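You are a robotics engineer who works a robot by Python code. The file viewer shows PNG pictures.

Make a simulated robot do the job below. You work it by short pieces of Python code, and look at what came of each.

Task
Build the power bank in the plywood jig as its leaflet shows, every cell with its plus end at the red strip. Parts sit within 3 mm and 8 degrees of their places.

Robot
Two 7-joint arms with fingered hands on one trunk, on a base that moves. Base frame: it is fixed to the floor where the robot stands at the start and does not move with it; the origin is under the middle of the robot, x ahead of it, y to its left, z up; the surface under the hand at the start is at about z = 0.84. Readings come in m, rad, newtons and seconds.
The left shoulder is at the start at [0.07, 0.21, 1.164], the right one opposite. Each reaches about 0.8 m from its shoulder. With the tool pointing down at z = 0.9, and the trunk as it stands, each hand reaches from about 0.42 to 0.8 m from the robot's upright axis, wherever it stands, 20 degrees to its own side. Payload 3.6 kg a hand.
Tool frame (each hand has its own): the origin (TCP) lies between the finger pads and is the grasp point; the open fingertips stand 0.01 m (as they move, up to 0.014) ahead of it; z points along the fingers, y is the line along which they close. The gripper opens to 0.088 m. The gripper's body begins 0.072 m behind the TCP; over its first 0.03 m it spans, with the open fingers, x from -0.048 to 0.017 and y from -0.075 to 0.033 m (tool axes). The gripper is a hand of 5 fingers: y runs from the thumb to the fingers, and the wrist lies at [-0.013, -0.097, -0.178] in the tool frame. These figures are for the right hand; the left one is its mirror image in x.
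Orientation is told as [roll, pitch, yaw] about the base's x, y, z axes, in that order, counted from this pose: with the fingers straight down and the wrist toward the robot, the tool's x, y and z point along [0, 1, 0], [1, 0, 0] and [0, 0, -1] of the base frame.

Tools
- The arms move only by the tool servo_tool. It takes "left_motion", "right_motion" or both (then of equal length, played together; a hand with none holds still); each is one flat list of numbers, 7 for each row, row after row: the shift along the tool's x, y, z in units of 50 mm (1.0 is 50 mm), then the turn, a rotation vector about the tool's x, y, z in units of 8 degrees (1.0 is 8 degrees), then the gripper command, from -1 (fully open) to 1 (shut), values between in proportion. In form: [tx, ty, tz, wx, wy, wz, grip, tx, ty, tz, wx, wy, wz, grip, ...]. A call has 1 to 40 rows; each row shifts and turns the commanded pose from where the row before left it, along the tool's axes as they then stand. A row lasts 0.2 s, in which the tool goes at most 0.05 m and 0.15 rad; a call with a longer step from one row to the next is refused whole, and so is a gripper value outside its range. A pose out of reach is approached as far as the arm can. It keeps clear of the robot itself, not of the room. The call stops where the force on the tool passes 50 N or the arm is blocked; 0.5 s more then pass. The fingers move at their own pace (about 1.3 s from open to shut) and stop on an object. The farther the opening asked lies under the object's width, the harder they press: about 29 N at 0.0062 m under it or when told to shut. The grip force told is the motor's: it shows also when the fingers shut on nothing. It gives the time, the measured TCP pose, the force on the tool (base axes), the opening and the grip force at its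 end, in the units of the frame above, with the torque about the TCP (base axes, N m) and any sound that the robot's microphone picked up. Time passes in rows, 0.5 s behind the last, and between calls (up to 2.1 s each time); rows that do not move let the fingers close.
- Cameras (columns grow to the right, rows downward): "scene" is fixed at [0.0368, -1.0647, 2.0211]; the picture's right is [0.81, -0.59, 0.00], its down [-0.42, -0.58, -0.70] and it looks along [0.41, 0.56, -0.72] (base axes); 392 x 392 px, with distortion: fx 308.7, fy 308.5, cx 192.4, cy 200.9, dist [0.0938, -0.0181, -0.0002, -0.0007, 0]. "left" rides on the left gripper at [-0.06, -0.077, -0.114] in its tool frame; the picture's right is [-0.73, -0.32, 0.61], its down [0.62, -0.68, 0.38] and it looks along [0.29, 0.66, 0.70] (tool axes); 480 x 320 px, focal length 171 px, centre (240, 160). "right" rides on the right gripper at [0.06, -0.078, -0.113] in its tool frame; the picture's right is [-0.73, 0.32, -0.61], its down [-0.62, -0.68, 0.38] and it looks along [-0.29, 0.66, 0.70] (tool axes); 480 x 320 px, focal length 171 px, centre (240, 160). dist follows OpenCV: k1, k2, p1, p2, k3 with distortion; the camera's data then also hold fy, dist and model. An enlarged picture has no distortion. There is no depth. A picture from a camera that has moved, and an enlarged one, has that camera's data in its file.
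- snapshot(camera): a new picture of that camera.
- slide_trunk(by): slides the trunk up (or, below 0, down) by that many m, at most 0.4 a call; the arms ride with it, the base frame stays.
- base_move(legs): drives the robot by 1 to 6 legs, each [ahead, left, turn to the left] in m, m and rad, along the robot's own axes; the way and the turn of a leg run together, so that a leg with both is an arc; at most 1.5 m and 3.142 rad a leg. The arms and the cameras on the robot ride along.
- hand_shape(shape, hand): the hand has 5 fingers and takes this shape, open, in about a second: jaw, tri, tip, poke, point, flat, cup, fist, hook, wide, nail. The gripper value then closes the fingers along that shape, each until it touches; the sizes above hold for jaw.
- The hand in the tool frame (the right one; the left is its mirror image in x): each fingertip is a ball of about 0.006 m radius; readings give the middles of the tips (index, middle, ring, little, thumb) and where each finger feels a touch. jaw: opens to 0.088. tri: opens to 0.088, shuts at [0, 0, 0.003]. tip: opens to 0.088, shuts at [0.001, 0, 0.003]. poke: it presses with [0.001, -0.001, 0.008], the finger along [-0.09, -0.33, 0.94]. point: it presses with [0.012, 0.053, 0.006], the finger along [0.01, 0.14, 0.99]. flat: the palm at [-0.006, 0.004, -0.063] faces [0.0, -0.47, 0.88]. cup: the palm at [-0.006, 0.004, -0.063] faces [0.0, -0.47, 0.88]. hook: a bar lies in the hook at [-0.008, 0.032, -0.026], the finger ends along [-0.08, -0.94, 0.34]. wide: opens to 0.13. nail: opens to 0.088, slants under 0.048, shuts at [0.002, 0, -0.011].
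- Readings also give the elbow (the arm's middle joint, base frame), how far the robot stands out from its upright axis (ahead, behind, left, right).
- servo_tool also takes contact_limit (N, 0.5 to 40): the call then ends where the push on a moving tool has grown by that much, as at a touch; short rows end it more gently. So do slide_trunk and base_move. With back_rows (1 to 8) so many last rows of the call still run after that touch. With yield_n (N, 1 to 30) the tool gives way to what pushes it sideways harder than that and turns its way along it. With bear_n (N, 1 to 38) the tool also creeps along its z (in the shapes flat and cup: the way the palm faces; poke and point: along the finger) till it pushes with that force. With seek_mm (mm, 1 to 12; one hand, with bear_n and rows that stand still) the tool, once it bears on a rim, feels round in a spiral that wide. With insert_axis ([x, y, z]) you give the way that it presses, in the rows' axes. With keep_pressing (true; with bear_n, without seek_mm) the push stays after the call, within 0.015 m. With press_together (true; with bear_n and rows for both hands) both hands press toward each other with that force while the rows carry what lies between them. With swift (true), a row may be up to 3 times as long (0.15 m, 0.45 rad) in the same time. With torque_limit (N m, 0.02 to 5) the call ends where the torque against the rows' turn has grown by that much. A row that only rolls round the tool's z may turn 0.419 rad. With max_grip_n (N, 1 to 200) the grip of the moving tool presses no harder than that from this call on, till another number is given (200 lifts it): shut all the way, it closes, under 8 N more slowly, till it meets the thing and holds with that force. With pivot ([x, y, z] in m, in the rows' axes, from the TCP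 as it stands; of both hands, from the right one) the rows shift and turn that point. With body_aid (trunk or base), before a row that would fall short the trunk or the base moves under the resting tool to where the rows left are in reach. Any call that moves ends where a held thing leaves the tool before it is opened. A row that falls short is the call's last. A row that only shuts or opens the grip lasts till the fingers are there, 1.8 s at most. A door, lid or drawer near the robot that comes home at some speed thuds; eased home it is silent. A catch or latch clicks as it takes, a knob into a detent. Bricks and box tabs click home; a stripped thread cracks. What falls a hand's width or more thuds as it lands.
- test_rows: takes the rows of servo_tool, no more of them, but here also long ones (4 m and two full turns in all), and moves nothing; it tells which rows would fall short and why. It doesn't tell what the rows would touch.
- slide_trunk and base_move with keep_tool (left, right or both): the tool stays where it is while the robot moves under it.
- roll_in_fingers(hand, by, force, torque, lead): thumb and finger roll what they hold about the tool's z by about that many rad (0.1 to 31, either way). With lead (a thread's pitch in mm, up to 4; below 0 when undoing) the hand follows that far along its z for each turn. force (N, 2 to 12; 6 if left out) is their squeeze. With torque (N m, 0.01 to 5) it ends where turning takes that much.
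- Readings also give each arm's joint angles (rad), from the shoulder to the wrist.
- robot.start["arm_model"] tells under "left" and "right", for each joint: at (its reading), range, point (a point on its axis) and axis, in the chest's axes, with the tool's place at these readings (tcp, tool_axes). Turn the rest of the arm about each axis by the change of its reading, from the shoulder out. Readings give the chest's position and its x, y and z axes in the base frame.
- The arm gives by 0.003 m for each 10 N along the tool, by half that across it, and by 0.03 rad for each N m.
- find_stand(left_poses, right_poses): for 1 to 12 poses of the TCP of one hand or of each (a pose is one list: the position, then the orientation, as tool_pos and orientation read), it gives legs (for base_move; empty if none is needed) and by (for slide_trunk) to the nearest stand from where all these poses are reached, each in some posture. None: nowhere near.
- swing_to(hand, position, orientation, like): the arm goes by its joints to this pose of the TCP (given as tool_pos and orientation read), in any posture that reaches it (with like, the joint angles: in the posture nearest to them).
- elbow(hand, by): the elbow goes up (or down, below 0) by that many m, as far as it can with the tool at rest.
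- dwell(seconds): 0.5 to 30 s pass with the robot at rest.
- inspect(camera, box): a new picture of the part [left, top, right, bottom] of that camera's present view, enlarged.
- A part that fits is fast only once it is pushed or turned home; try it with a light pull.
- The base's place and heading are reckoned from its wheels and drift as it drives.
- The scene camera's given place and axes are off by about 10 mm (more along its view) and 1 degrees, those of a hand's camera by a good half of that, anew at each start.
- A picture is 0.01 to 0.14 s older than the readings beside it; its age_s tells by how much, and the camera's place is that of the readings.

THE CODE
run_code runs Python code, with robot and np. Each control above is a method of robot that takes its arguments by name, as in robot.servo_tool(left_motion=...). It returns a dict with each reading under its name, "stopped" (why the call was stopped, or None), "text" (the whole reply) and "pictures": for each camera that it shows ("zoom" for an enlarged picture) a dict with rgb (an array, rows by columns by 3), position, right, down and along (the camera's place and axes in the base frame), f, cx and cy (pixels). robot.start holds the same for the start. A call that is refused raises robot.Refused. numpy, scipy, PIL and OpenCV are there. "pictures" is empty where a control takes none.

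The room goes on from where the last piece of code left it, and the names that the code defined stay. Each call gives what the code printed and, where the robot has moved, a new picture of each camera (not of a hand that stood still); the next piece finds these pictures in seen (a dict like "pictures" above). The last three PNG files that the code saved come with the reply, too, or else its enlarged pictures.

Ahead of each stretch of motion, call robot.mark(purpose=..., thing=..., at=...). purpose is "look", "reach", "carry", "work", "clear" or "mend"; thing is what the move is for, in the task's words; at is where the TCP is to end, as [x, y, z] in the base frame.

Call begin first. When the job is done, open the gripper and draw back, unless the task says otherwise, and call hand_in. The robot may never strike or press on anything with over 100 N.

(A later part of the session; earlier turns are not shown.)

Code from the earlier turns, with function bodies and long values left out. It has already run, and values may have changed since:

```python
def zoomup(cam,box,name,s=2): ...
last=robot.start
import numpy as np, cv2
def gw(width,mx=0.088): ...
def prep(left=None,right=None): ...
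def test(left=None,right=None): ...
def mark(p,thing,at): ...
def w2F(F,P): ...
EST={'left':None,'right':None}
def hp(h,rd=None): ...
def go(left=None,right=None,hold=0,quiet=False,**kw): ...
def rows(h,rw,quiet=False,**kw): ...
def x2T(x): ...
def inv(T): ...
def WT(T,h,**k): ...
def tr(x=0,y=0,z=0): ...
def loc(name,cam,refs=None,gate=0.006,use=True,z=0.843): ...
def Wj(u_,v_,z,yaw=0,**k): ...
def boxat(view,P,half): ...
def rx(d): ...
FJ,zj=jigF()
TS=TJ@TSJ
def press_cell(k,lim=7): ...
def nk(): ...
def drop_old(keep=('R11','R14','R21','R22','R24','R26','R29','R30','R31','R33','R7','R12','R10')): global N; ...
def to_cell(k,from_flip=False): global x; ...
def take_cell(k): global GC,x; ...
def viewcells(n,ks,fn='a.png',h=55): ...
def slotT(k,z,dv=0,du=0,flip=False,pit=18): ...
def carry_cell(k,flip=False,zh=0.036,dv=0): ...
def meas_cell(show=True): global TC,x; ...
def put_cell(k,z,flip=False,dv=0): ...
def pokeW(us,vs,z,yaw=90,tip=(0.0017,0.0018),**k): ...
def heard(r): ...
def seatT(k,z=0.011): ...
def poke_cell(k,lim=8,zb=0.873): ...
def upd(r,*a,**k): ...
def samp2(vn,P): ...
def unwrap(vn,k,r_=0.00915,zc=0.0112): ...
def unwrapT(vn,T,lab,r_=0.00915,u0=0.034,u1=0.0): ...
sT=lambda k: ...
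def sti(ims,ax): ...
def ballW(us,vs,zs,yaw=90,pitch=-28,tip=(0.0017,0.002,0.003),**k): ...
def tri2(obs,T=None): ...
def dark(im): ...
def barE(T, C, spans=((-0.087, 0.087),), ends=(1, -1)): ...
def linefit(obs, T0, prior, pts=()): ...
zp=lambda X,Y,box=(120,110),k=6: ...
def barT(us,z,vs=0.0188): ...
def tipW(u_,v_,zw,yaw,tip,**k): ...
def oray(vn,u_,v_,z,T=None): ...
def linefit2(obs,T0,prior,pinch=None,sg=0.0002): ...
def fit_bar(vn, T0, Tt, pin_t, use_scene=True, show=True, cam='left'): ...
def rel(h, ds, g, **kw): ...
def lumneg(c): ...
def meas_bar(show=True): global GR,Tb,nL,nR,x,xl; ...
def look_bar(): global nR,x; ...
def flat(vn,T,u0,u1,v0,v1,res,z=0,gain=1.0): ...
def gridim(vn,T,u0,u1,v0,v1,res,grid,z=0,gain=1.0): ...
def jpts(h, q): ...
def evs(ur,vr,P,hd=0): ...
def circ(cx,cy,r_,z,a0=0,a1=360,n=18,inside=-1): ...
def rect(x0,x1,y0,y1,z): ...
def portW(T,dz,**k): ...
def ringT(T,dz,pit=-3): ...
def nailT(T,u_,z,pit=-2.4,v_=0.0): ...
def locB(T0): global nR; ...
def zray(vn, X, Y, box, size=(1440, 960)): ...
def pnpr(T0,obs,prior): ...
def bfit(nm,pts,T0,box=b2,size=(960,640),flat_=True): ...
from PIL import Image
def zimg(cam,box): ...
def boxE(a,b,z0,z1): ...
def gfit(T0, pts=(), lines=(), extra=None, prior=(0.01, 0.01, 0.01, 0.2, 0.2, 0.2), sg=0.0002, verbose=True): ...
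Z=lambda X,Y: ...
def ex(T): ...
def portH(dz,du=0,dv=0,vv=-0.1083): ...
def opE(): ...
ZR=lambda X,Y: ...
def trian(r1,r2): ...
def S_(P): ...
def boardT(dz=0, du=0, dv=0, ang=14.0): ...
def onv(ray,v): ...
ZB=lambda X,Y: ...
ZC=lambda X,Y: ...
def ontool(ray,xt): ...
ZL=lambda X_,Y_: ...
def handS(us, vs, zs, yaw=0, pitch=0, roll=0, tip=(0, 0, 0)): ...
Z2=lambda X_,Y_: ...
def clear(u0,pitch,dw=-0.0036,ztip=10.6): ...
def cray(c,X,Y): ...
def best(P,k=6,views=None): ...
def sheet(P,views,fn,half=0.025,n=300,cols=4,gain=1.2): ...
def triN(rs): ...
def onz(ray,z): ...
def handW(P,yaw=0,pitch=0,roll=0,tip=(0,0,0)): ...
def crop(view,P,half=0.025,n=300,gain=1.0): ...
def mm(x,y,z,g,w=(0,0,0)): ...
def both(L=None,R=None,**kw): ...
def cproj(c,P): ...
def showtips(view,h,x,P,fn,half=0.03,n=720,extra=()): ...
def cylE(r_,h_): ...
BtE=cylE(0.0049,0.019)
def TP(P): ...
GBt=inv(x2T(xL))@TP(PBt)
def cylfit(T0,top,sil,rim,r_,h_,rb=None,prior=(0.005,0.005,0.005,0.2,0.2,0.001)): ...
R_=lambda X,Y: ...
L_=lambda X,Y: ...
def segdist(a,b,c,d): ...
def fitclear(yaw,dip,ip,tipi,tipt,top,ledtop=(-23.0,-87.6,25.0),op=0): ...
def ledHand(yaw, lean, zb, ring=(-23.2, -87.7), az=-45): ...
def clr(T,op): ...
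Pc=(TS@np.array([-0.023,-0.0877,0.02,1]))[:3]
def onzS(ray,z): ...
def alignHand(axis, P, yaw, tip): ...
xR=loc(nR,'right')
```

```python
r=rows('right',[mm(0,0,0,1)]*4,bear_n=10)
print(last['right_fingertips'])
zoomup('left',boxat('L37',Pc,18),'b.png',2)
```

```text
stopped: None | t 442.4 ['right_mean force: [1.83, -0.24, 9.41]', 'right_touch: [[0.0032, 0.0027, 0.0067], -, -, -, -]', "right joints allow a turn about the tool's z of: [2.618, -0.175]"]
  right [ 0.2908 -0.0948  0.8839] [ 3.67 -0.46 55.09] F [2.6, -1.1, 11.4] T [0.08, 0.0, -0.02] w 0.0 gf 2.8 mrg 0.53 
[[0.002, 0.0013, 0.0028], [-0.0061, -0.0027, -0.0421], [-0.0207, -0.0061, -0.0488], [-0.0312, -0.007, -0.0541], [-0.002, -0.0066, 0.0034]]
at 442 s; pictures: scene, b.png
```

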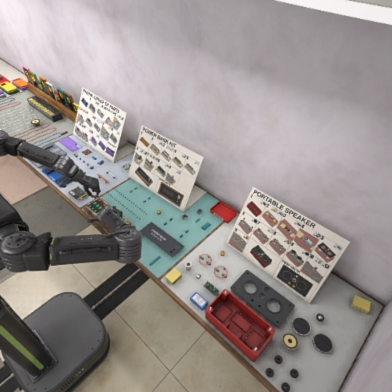

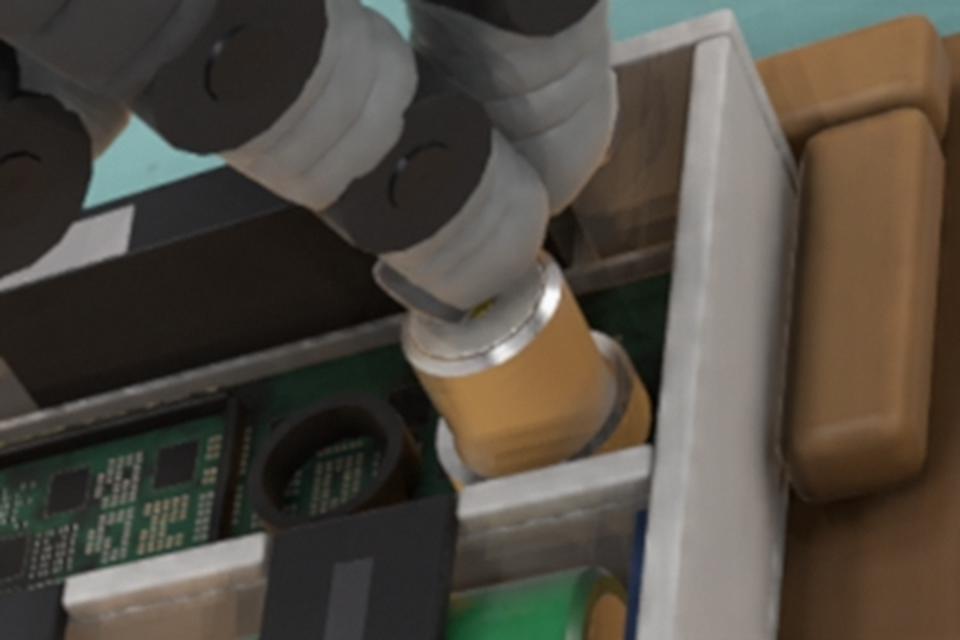

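```python
bxl=boxat('L37',Pc,18)
im0=zimg('left',bxl)['rgb'].copy()
r=rows('right',[mm(0,0,-1.5,1),mm(0,0,-1.3,1),mm(0,0,0,1)])
im1=zimg('left',bxl)['rgb'].copy()
d=x2T(hp('right'))[:3,:3].T@TS[:3,:3]@np.array([0.9,0.0,0])
r=rows('right',[mm(0,0,0,1)]*2+[mm(*d,1)]*4+[mm(0,0,0,1)],bear_n=1.5)
im2=zimg('left',bxl)['rgb'].copy()
Image.fromarray(np.vstack([np.hstack([im0,im1]),np.hstack([im2,(im1//2+im2//2)])])).resize((1440,960),Image.LANCZOS).save('a.png')
```

```text
stopped: None | t 445.7 ['right_touch: [[0.0033, 0.003, 0.0067], -, -, -, -]', "right joints allow a turn about the tool's z of: [2.618, -0.175]"]
  right [ 0.2909 -0.0948  0.8841] [ 3.67 -0.4  55.09] F [-0.9, -0.5, 4.4] T [0.01, 0.0, 0.03] w 0.0 gf 2.5 mrg 0.53 
stopped: None | t 447.3 ["right joints allow a turn about the tool's z of: [2.618, -0.175]"]
  right [ 0.2946 -0.0954  0.8846] [ 3.78 -0.17 55.2 ] F [-1.4, 0.4, 3.1] T [0.0, 0.01, -0.01] w 0.0 gf 3.1 mrg 0.54
at 447 s; pictures: scene, a.png
```

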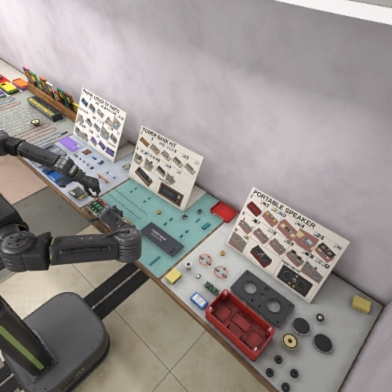

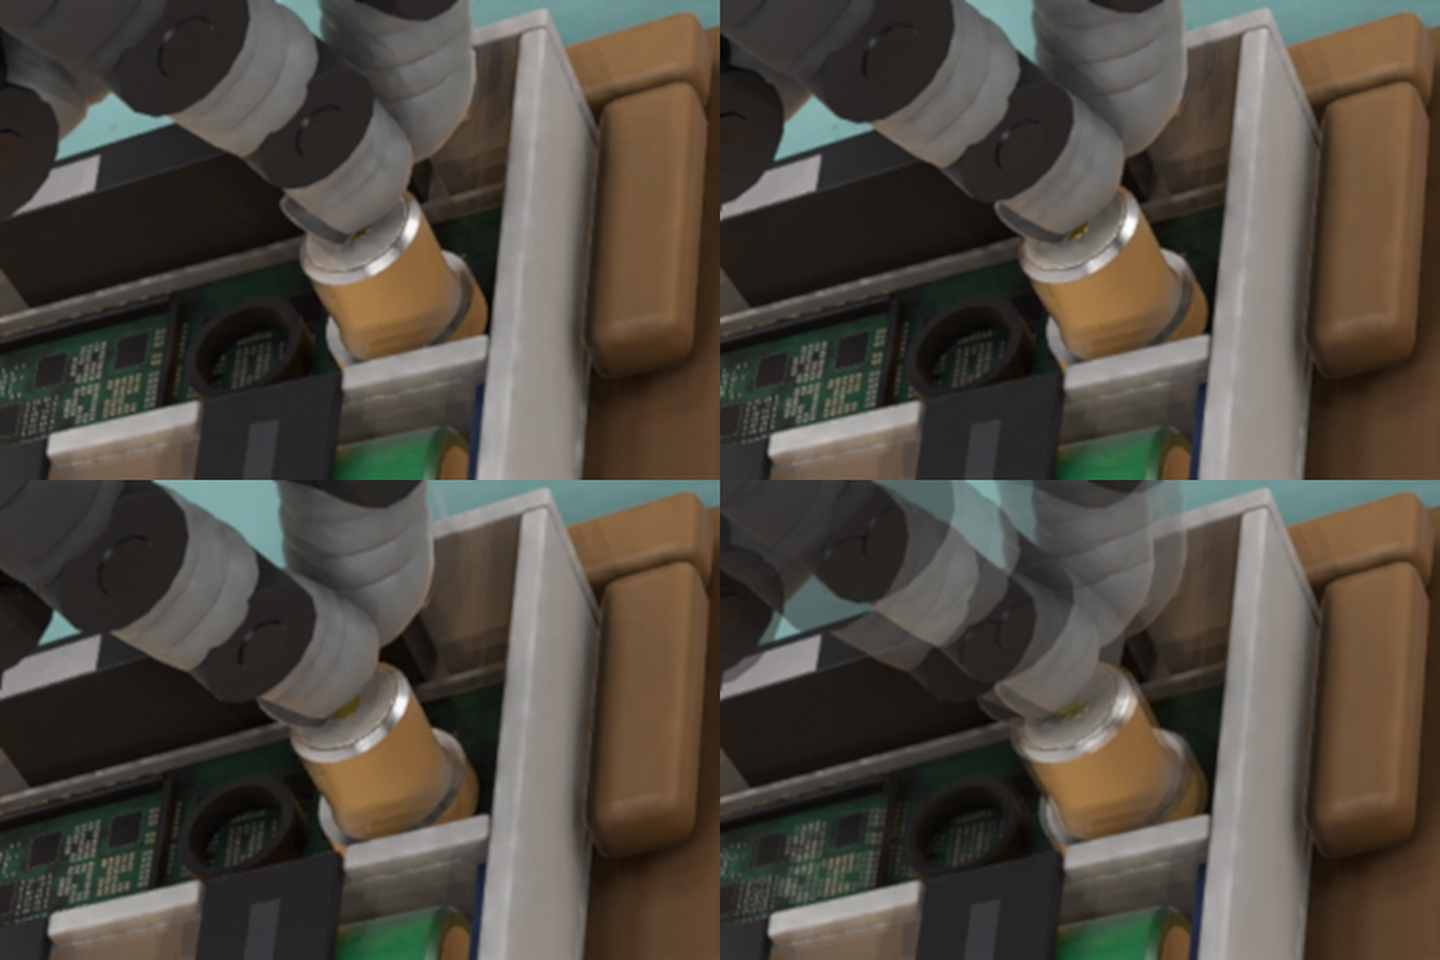

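```python
nR='R%d'%nk(); xR=loc(nR,'right'); EST['right']=xR
pc=np.array([0.0,-0.0005,0.009])
H0=x2T(xR); H0[2,3]+=0.004
H1=handS(-0.0025,-0.088,0.029,32,0,3,pc); H2=handS(-0.0025,-0.088,0.017,30,0,3,pc)
mark('mend','green board',handS(-0.0025,-0.088,0.0115,30,0,3,pc)[:3,3])
Rw=[WT(H0,'right',g=1,v=0.004,b=0.002),WT(H1,'right',g=1,v=0.01,b=0.003),WT(H2,'right',g=1,v=0.006,b=0.001)]
t_=test(right=Rw)
r=go(right=Rw,max_grip_n=5)
xL=loc('L38','left'); nR='R%d'%nk(); xR=loc(nR,'right'); print(S_((x2T(xR)@np.r_[pc,1])[:3]),last['right_fingertips'])
Pc2=(TS@np.array([-0.008,-0.0877,0.016,1]))[:3]
cLf=showtips('L38','right',xR,Pc2,'b.png',half=0.03,n=900)
cR=showtips(nR,'right',xR,Pc2,'a.png',half=0.03,n=900)
```

```text
R117 tracks (150, 972) dv [ 0.2  -0.78 -0.86  1.4   3.4  -2.91]
  view-cmd mm/deg [-0.7  -0.97 -1.    0.07  0.06 -0.12]  view-read [-0.7  -0.97 -1.    0.07  0.06 -0.12]
rows 7 every row is in reach
right fingertips at the last pose, as now bent (base frame): [[0.319, -0.072, 0.871], [0.323, -0.084, 0.918], [0.331, -0.096, 0.924], [0.337, -0.104, 0.929], [0.316, -0.08, 0.871]]
stopped: None | t 450.2 ["right joints allow a turn about the tool's z of: [2.443, -0.524]"]
  right [ 0.3127 -0.0858  0.8742] [ 2.81 -0.4  40.65] F [0.2, 0.6, -0.5] T [0.0, 0.04, 0.0] w 0.0 gf 4.6 mrg 0.55 
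  err mm/deg right [ 0.04  1.93  0.52 -0.19 -0.4   0.18]
L38 tracks (184, 1241) dv [-0.13 -0.75  1.04 -0.6   3.4  -1.52]
  view-cmd mm/deg [-2.79  0.2   7.67  0.33 -0.8   0.12]  view-read [ 0.15 -0.52  0.67 -0.19  0.18  0.03]
R118 tracks (163, 1218) dv [ 0.87 -1.39 -1.39 -1.12  3.95 -1.23]
  view-cmd mm/deg [ 0.56  0.8  -0.89 -0.07 -0.2   0.08]  view-read [ 0.52 -1.12 -1.41  0.12  0.21 -0.1 ]
[ -1.76 -87.31  16.11] [[0.0019, 0.002, 0.0032], [-0.0077, -0.0029, -0.0407], [-0.021, -0.0064, -0.047], [-0.0316, -0.0067, -0.052], [-0.0026, -0.0066, 0.0024]]
at 455 s; pictures: scene, right, b.png, a.png
```

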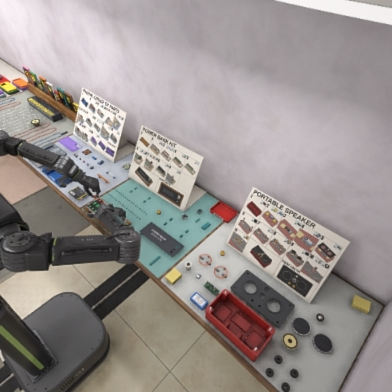

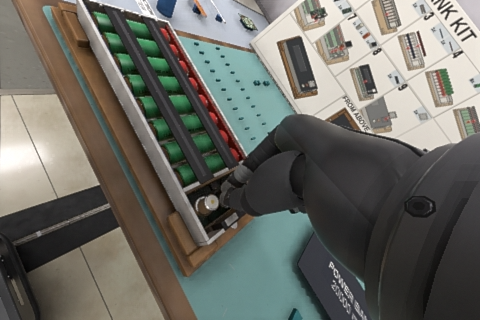

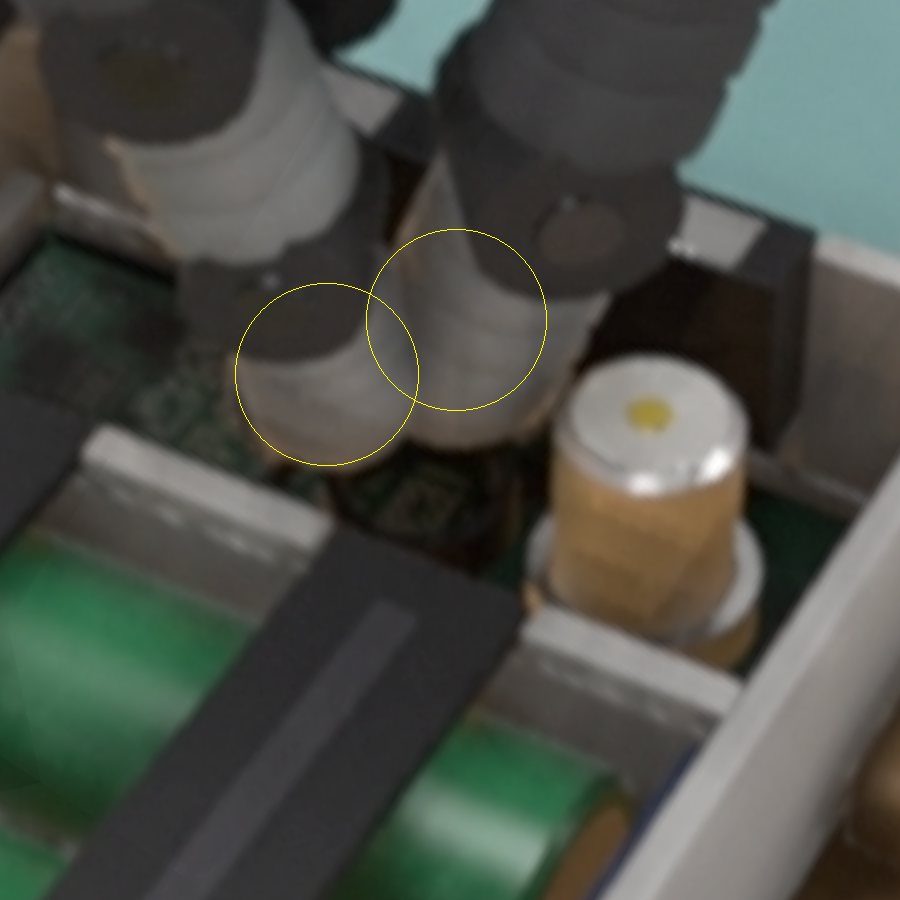

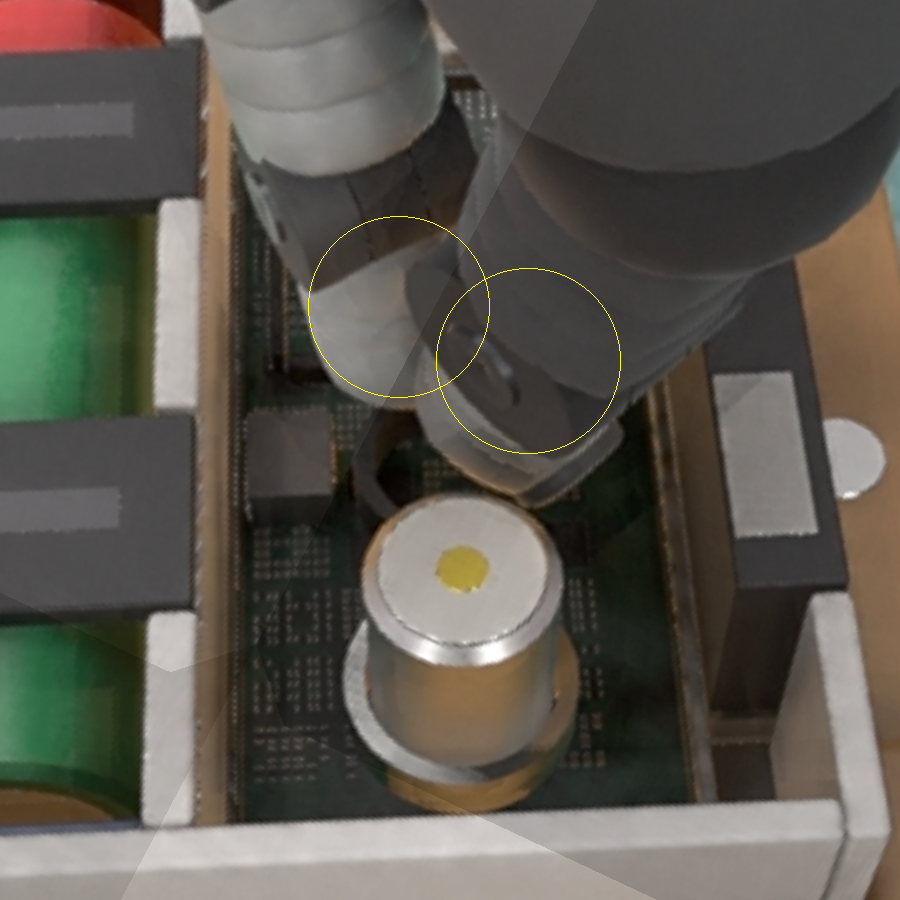

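```python
EST['right']=xR
r=rel('right',[(0,0,-2.5),(0,0,-2),(0,0,-1.2),(0,0,-0.9),(0,0,-0.8),(0,0,-0.7),(0,0,-0.6)],1,contact_limit=7)
zoomup('left',boxat('L38',Pc2,18),'b.png',2)
```

```text
>>> HEARD 456.7 ['heard: snap']
stopped: stopped in row 6 (right hand): the force on the tool changed by as much as was asked; the commanded pose now lies on the row's line, as far along as the tool got | t 456.7 ['heard: snap', "right joints allow a turn about the tool's z of: [2.443, -0.524]", "stopped in row 6 (right hand): the force on the tool changed by as much as was asked; the commanded pose now lies on the row's line, as far along as the tool got"]
  right [ 0.313  -0.0865  0.8724] [ 2.86 -0.34 40.71] F [-1.0, 0.3, -0.2] T [-0.01, 0.01, -0.01] w 0.0 gf 4.6 mrg 0.55
at 457 s; pictures: scene, b.png
```

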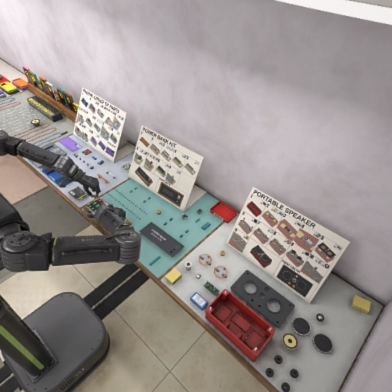

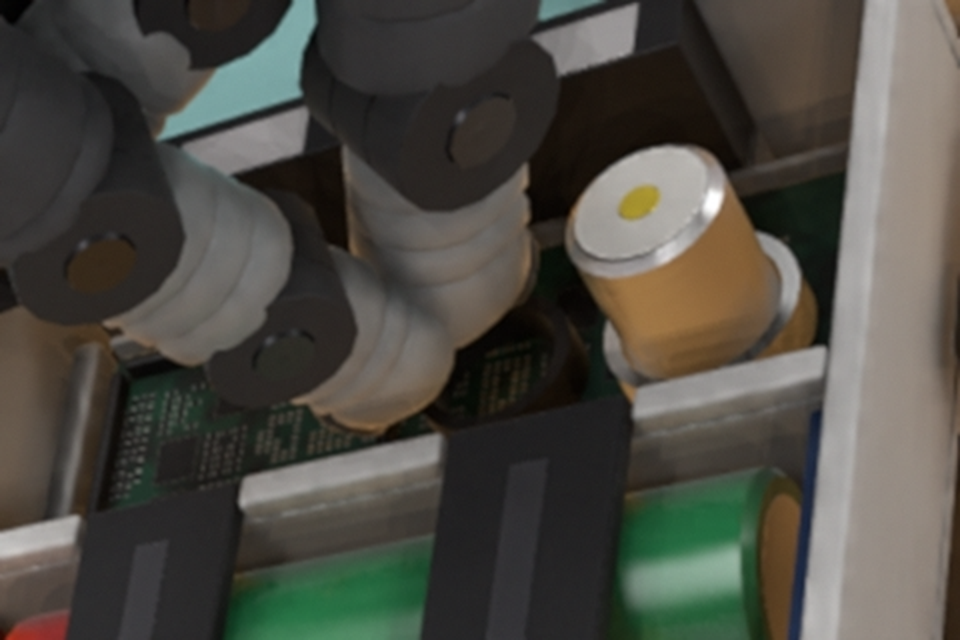

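```python
nR='R%d'%nk(); xR=loc(nR,'right'); EST['right']=xR
pi_=np.array([0.0022,0.0028,0.0088])
H0=handS(-0.0025,-0.088,0.031,30,0,3,pc); H1=handS(-0.0229,-0.0878,0.0295,32,0,3,pi_)
mark('work','white LED',handS(-0.0229,-0.0878,0.0257,32,0,3,pi_)[:3,3])
r=go(right=[WT(H0,'right',g=1,v=0.009,b=0.003),WT(H1,'right',g=1,v=0.009,b=0.001)],max_grip_n=4)
nR='R%d'%nk(); xR=loc(nR,'right'); print(S_((x2T(xR)@np.r_[pi_,1])[:3]),last['right_fingertips'])
zoomup('left',boxat('L38',Pc,18),'b.png',2)
```

```text
R119 tracks (183, 1386) dv [ 0.31 -1.15 -0.77 -0.59  3.87 -1.6 ]
  view-cmd mm/deg [-0.37 -1.39 -0.42  0.06  0.16 -0.16]  view-read [-0.37 -1.39 -0.42  0.06  0.16 -0.16]
stopped: None | t 462.0 ["right joints allow a turn about the tool's z of: [2.443, -0.524]"]
  right [ 0.2929 -0.094   0.8876] [ 2.75 -0.23 42.6 ] F [0.9, 0.5, 0.0] T [-0.02, -0.06, -0.01] w 0.0 gf 3.8 mrg 0.47 
  err mm/deg right [ 1.21  1.07  1.6  -0.25 -0.23  0.13]
R120 tracks (195, 1538) dv [ 0.37 -1.76 -0.09 -0.8   3.04 -0.87]
  view-cmd mm/deg [ 0.78 -0.68  1.06 -0.04 -0.04  0.07]  view-read [-0.43 -1.75 -0.54  0.21  0.19 -0.06]
[-22.26 -88.61  30.56] [[0.0015, 0.0044, 0.0039], [-0.0077, -0.0029, -0.0424], [-0.0209, -0.0045, -0.0478], [-0.0305, -0.0064, -0.0537], [-0.0019, -0.0047, 0.0033]]
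at 465 s; pictures: scene, right, b.png
```

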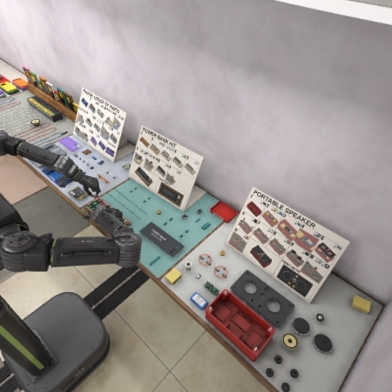

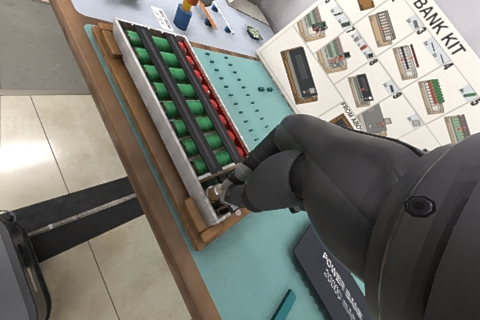

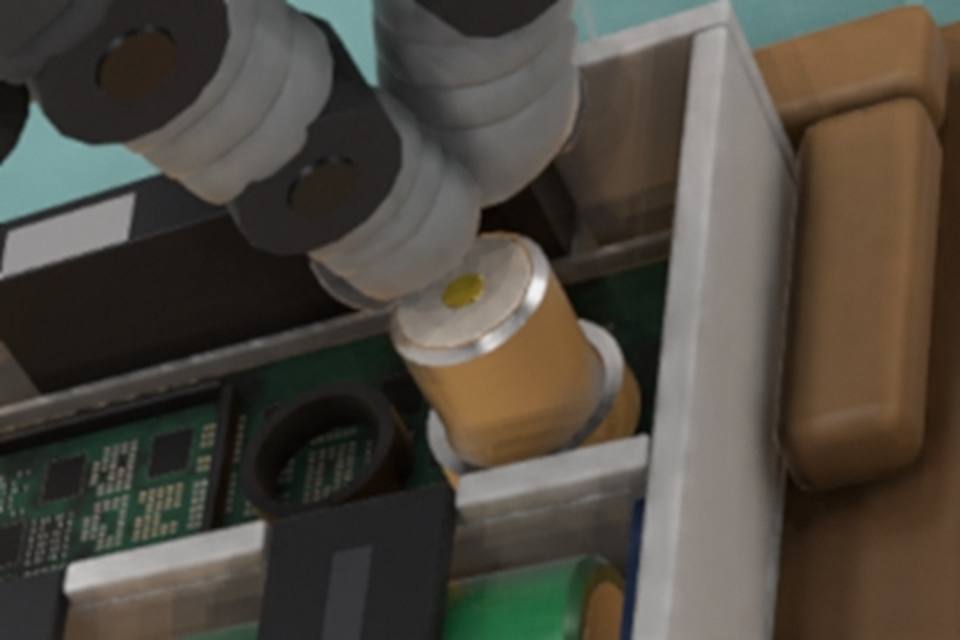

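```python
EST['right']=xR
r=rel('right',[(-0.8,0.3,-2.2),(0,0,-1.5)],1)
r=rows('right',[mm(0,0,0,1)]*5,bear_n=6.5)
```

```text
stopped: None | t 467.9 ["right joints allow a turn about the tool's z of: [2.443, -0.524]"]
  right [ 0.2921 -0.0943  0.8841] [ 2.92 -0.23 42.66] F [0.8, 0.8, 1.3] T [0.04, 0.0, 0.01] w 0.0 gf 3.8 mrg 0.48 
stopped: None | t 469.4 ['right_mean force: [0.81, 0.26, 5.47]', 'right_touch: [[0.0033, 0.0041, 0.0061], -, -, -, -]', "right joints allow a turn about the tool's z of: [2.443, -0.524]"]
  right [ 0.2924 -0.0941  0.8838] [ 2.86 -0.4  42.6 ] F [1.1, 0.4, 7.2] T [0.04, 0.0, -0.04] w 0.0 gf 3.7 mrg 0.48
at 469 s; pictures: scene, right
```

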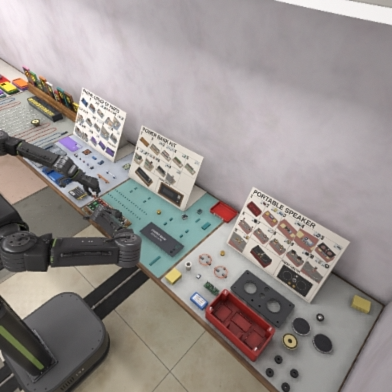

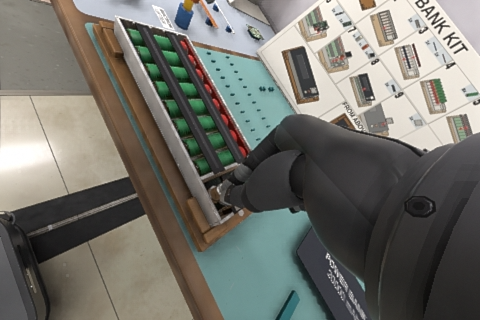

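```python
bxl=boxat('L38',Pc,18)
im1=zimg('left',bxl)['rgb'].copy()
d=x2T(hp('right'))[:3,:3].T@TS[:3,:3]@np.array([1.0,0.0,0])
r=rows('right',[mm(0,0,-1.6,1),mm(0,0,-0.8,1)]+[mm(*d,1)]*4,bear_n=1.5)
im2=zimg('left',bxl)['rgb'].copy()
Image.fromarray(np.hstack([im1,im2,(im1//2+im2//2)])).resize((2160,480),Image.LANCZOS).save('a.png')
```

```text
stopped: None | t 473.4 ["right joints allow a turn about the tool's z of: [2.443, -0.524]"]
  right [ 0.2955 -0.0936  0.8837] [ 2.81 -0.23 42.6 ] F [0.1, -0.1, 0.3] T [0.0, 0.0, -0.01] w 0.0 gf 4.4 mrg 0.49
at 473 s; pictures: scene, right
```

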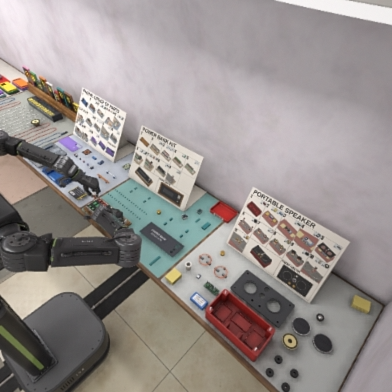

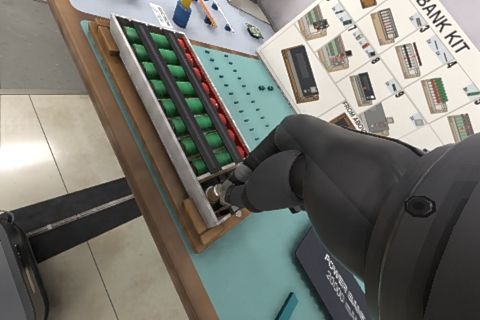

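```python
Image.fromarray(np.vstack([np.hstack([im1,im2]),np.hstack([(im1//2+im2//2),np.clip(np.abs(im1.astype(int)-im2)*3,0,255).astype(np.uint8)])])).resize((1440,960),Image.LANCZOS).save('c.png')
print(r['text'][-600:])
```

```text
right_fingertips: [[0.001, 0.0024, 0.0031], [-0.0077, -0.0029, -0.0424], [-0.0218, -0.0052, -0.0493], [-0.0303, -0.006, -0.0539], [-0.0019, -0.0047, 0.0033]]
right_joint angles: [1.33, 0.702, -1.871, 2.023, 0.592, -0.887, 1.157]
right_elbow: [0.2256, -0.4111, 1.161]
right joints allow a turn about the tool's z of: [2.443, -0.524]
trunk travel left (down, up): [-0.767, 0.173]
robot x, y, heading: [-0.1651, -0.1033, 0.23]
stands out: [0.526, 0.267, 0.461, 0.494]
chest position: [-0.1512, -0.1443, 1.2355]
chest axes: [[0.9732, 0.2299, -0.0037], [-0.2296, 0.9727, 0.034], [0.0114, -0.0322, 0.9994]]
at 473 s; pictures: c.png
```

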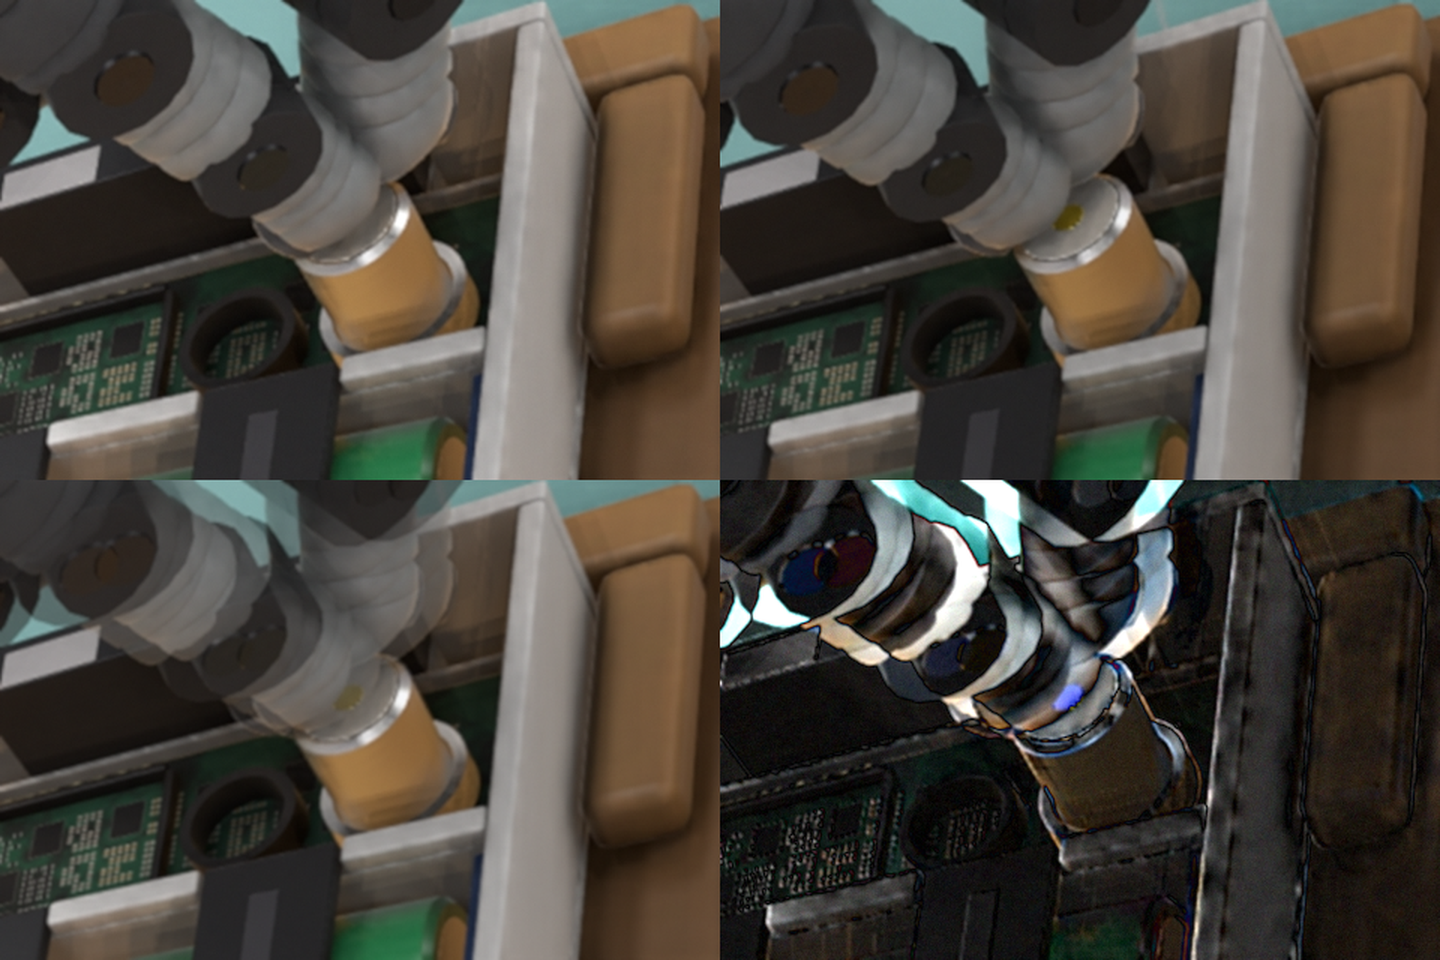

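```python
bt=GBt[:3,3].copy(); print(bt)
H0=x2T(hp('right')); H0[2,3]+=0.018
gD=gw(0.036)
Rw=[WT(H0,'right',g=1,v=0.015,b=0.01),Wj(0.03,-0.225,0.92,5,g=gD,v=0.035)]
Lw=[Wj(0.0,0.05,0.94,-50,g=1,v=0.004,b=0.005),WT(handS(-0.0058,-0.06,0.07,-47,0,0,bt),'left',g=1,v=0.03,b=0.02),WT(handS(-0.0058,-0.0877,0.048,-47,0,0,bt),'left',g=1,v=0.015,b=0.005)]
t_=test(left=Lw,right=Rw)
q=prep(left=Lw,right=Rw)
for a,b in zip(q['left'],q['right']): print(np.round(w2F(FJ,a[:3]),3),np.round(w2F(FJ,b[:3]),3))
```

```text
[ 0.0003 -0.0009 -0.0019]
rows 11 every row is in reach
left fingertips at the last pose, as now bent (base frame): [[0.319, -0.082, 0.902], [0.314, -0.069, 0.951], [0.319, -0.056, 0.957], [0.324, -0.047, 0.961], [0.304, -0.071, 0.903]]
right fingertips at the last pose, as now bent (base frame): [[0.382, -0.2, 0.917], [0.38, -0.209, 0.962], [0.382, -0.223, 0.97], [0.384, -0.232, 0.975], [0.376, -0.205, 0.917]]
[0.   0.06 0.94] [-0.02  -0.091  0.884]
[0.    0.059 0.94 ] [-0.02  -0.091  0.886]
[-0.     0.055  0.94 ] [-0.02  -0.091  0.894]
[-0.     0.052  0.94 ] [-0.018 -0.096  0.902]
[-0.001  0.037  0.937] [-0.011 -0.114  0.905]
[-0.002  0.01   0.931] [-0.005 -0.132  0.907]
[-0.003 -0.016  0.925] [ 0.002 -0.149  0.91 ]
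[-0.004 -0.043  0.92 ] [ 0.009 -0.167  0.912]
[-0.005 -0.064  0.912] [ 0.015 -0.185  0.915]
[-0.005 -0.075  0.904] [ 0.022 -0.203  0.917]
[-0.005 -0.085  0.897] [ 0.028 -0.219  0.919]
[-0.005 -0.088  0.894] [ 0.03  -0.225  0.92 ]
at 473 s; pictures: scene
```

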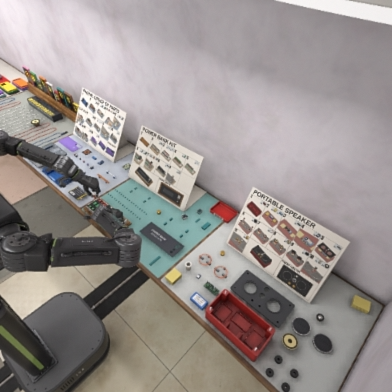

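```python
mark('carry','orange button',handS(-0.0058,-0.0877,0.0265,-47,0,0,bt)[:3,3])
r=go(left=Lw,right=Rw,hold=1)
xL=loc('L39','left'); nR='R%d'%nk(); xR=loc(nR,'right'); print(nR)
Pc=(TS@np.array([-0.0058,-0.0877,0.028,1]))[:3]
Tbt=x2T(xL)@tr(*bt)@rx(180); print(S_(Tbt[:3,3]))
PK_=(TS@np.array([-0.0058,-0.0877,0.0115,1]))[:3]
KE=circ(0,0,0.0065,0,n=24)+circ(0,0,0.0051,0,n=24)
cR=showtips(nR,'left',xL,Pc,'a.png',half=0.028,n=1000,extra=[(Tbt,BtE),(TP(PK_),KE)])
cLf=showtips('L39','left',xL,Pc,'b.png',half=0.028,n=1000,extra=[(Tbt,BtE),(TP(PK_),KE)])
```

```text
stopped: None | t 477.0 ['left_touch: [[0.0006, 0.0037, 0.0028], -, -, -, [0.0003, -0.0054, 0.0031]]', "left joints allow a turn about the tool's z of: [1.92, -1.396]", "right joints allow a turn about the tool's z of: [2.094, -0.524]"]
  left [ 0.3079 -0.0867  0.9045] [  0.46  -1.43 -36.3 ] F [0.2, 0.1, 0.2] T [-0.01, -0.02, 0.02] w 0.0059 gf 2.8 mrg 0.51 
  right [ 0.3683 -0.2174  0.9208] [-0.23 -0.11 15.33] F [0.3, -0.2, 0.5] T [-0.06, 0.01, 0.01] w 0.0347 gf 0.0 mrg 0.35 
  err mm/deg left [-1.55  2.06 10.68  0.46 -1.43  0.23]
  err mm/deg right [-0.74 -0.75  0.8  -0.23 -0.11 -0.14]
L39 tracks (103, 736) dv [-0.12 -0.82  0.44 -2.3   3.28 -1.93]
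  view-cmd mm/deg [-2.45  0.79 11.03  0.32 -1.35  0.13]  view-read [-0.9  -1.28  0.34 -0.14  0.09 -0.11]
R121 tracks (84, 552) dv [ 0.55 -1.76 -0.99 -0.34 -2.23 -2.17]
  view-cmd mm/deg [-0.8  -1.92  0.1  -0.4  -0.18 -0.09]  view-read [-0.06 -1.17 -0.7  -0.17 -0.06  0.05]
R121
[ -8.18 -86.46  58.99]
at 477 s; pictures: scene, right, left, a.png, b.png
```

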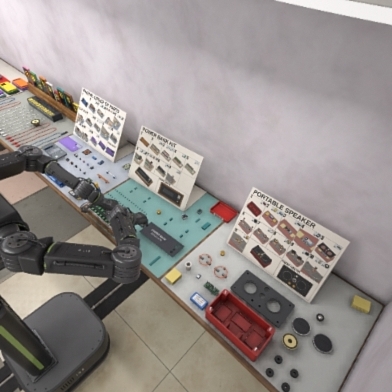

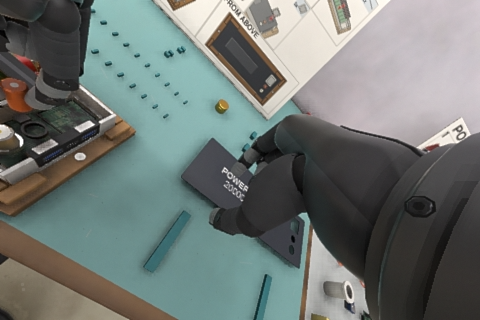

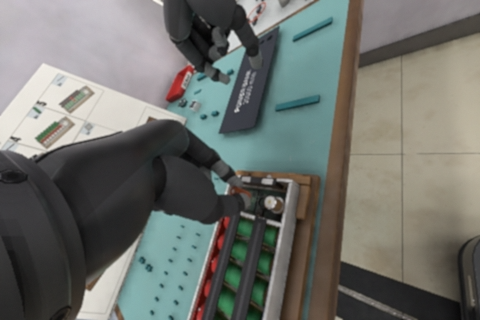

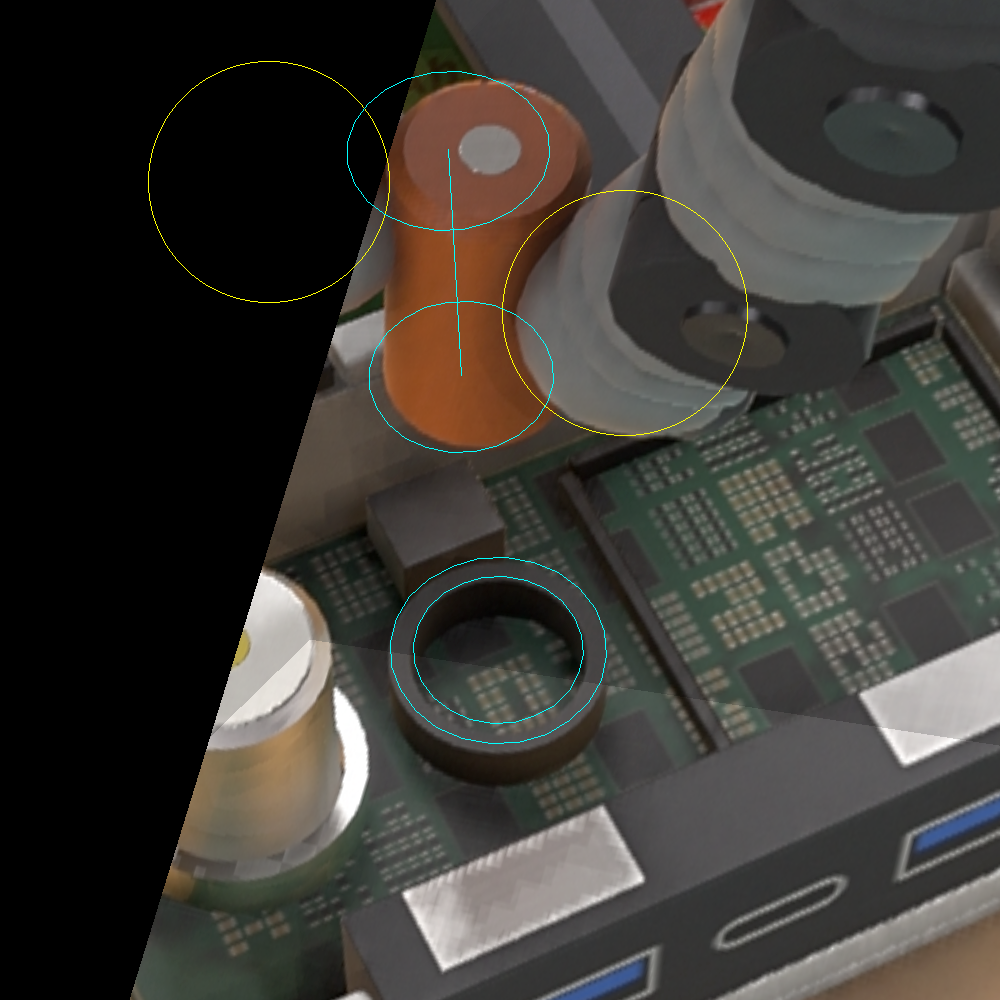

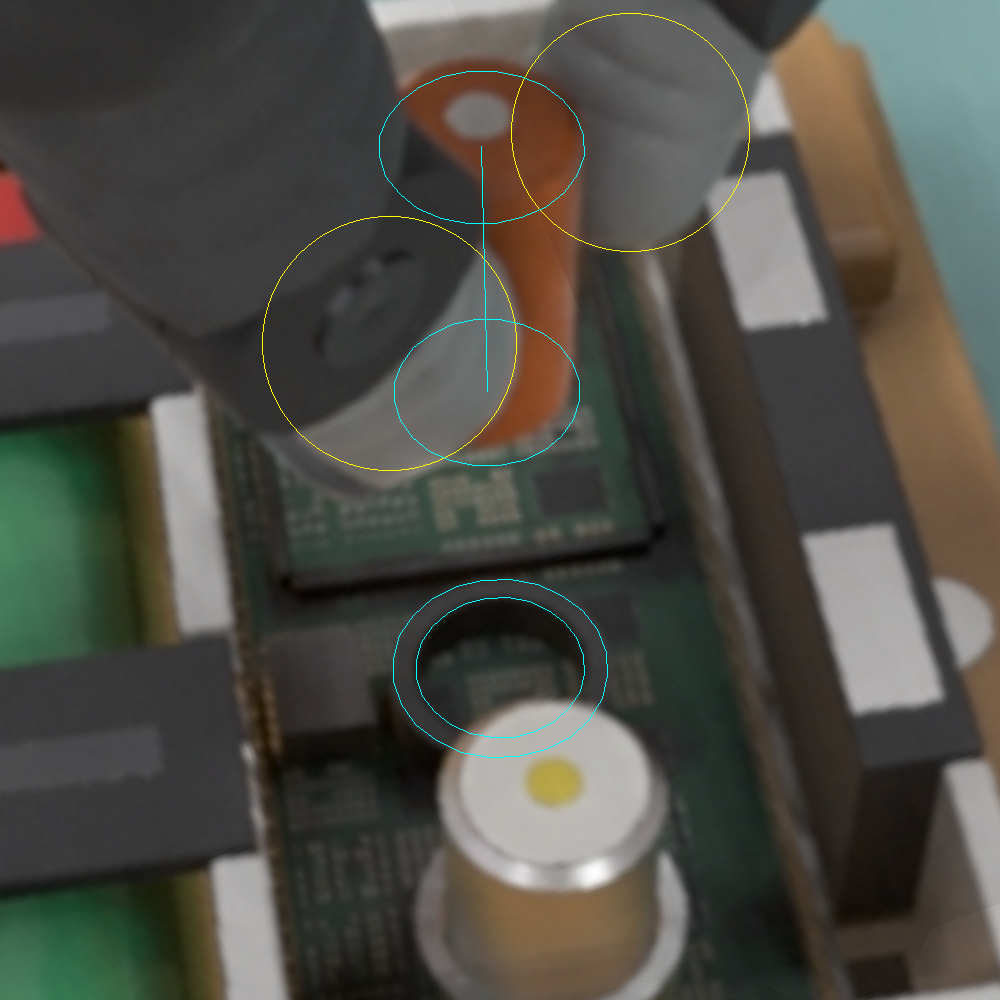

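```python
P,e=triN([R_(497,650),L_(499,667)]); print('ring',S_(P),e); PK_=P
Tb3=cylfit(Tbt,[R_(490,149),L_(478,115)],[R_(396,230),R_(384,360),R_(592,170),L_(581,200),L_(571,370)],[R_(470,447),R_(400,412),R_(535,428),L_(480,447),L_(545,428)],0.0048,0.019,0.0046)
GBt=inv(x2T(xL))@Tb3; print(np.round(GBt,4)); print(last['left_fingertips'])
cR=showtips(nR,'left',xL,Pc,'a.png',half=0.028,n=1000,extra=[(Tb3,BtE),(TP(PK_),KE)])
cLf=showtips('L39','left',xL,Pc,'b.png',half=0.028,n=1000,extra=[(Tb3,BtE),(TP(PK_),KE)])
```

```text
ring [ -5.84 -87.65  11.45] [0.07 0.07]
pt res [0.28 0.24] line res [] extra [-1.1  0.5  0.1  0.5 -0.6  0.6  0.7  0.2 -0.7 -0.3]
 sd [0.16 0.12 0.2  0.63 0.71 0.06]
top [ -5.86 -86.84  58.49] bottom [ -6.77 -86.57  39.51] axis [ 0.048 -0.014  0.999]
[[ 0.9994  0.0012  0.0354  0.0017]
 [-0.0012 -0.9975  0.0704  0.0009]
 [ 0.0354 -0.0704 -0.9969 -0.0013]
 [ 0.      0.      0.      1.    ]]
[[-0.0015, 0.0089, 0.0045], [0.007, -0.0031, -0.0457], [0.0208, -0.005, -0.0513], [0.0311, -0.0044, -0.0568], [-0.0012, -0.0101, 0.0028]]
at 477 s; pictures: a.png, b.png
```

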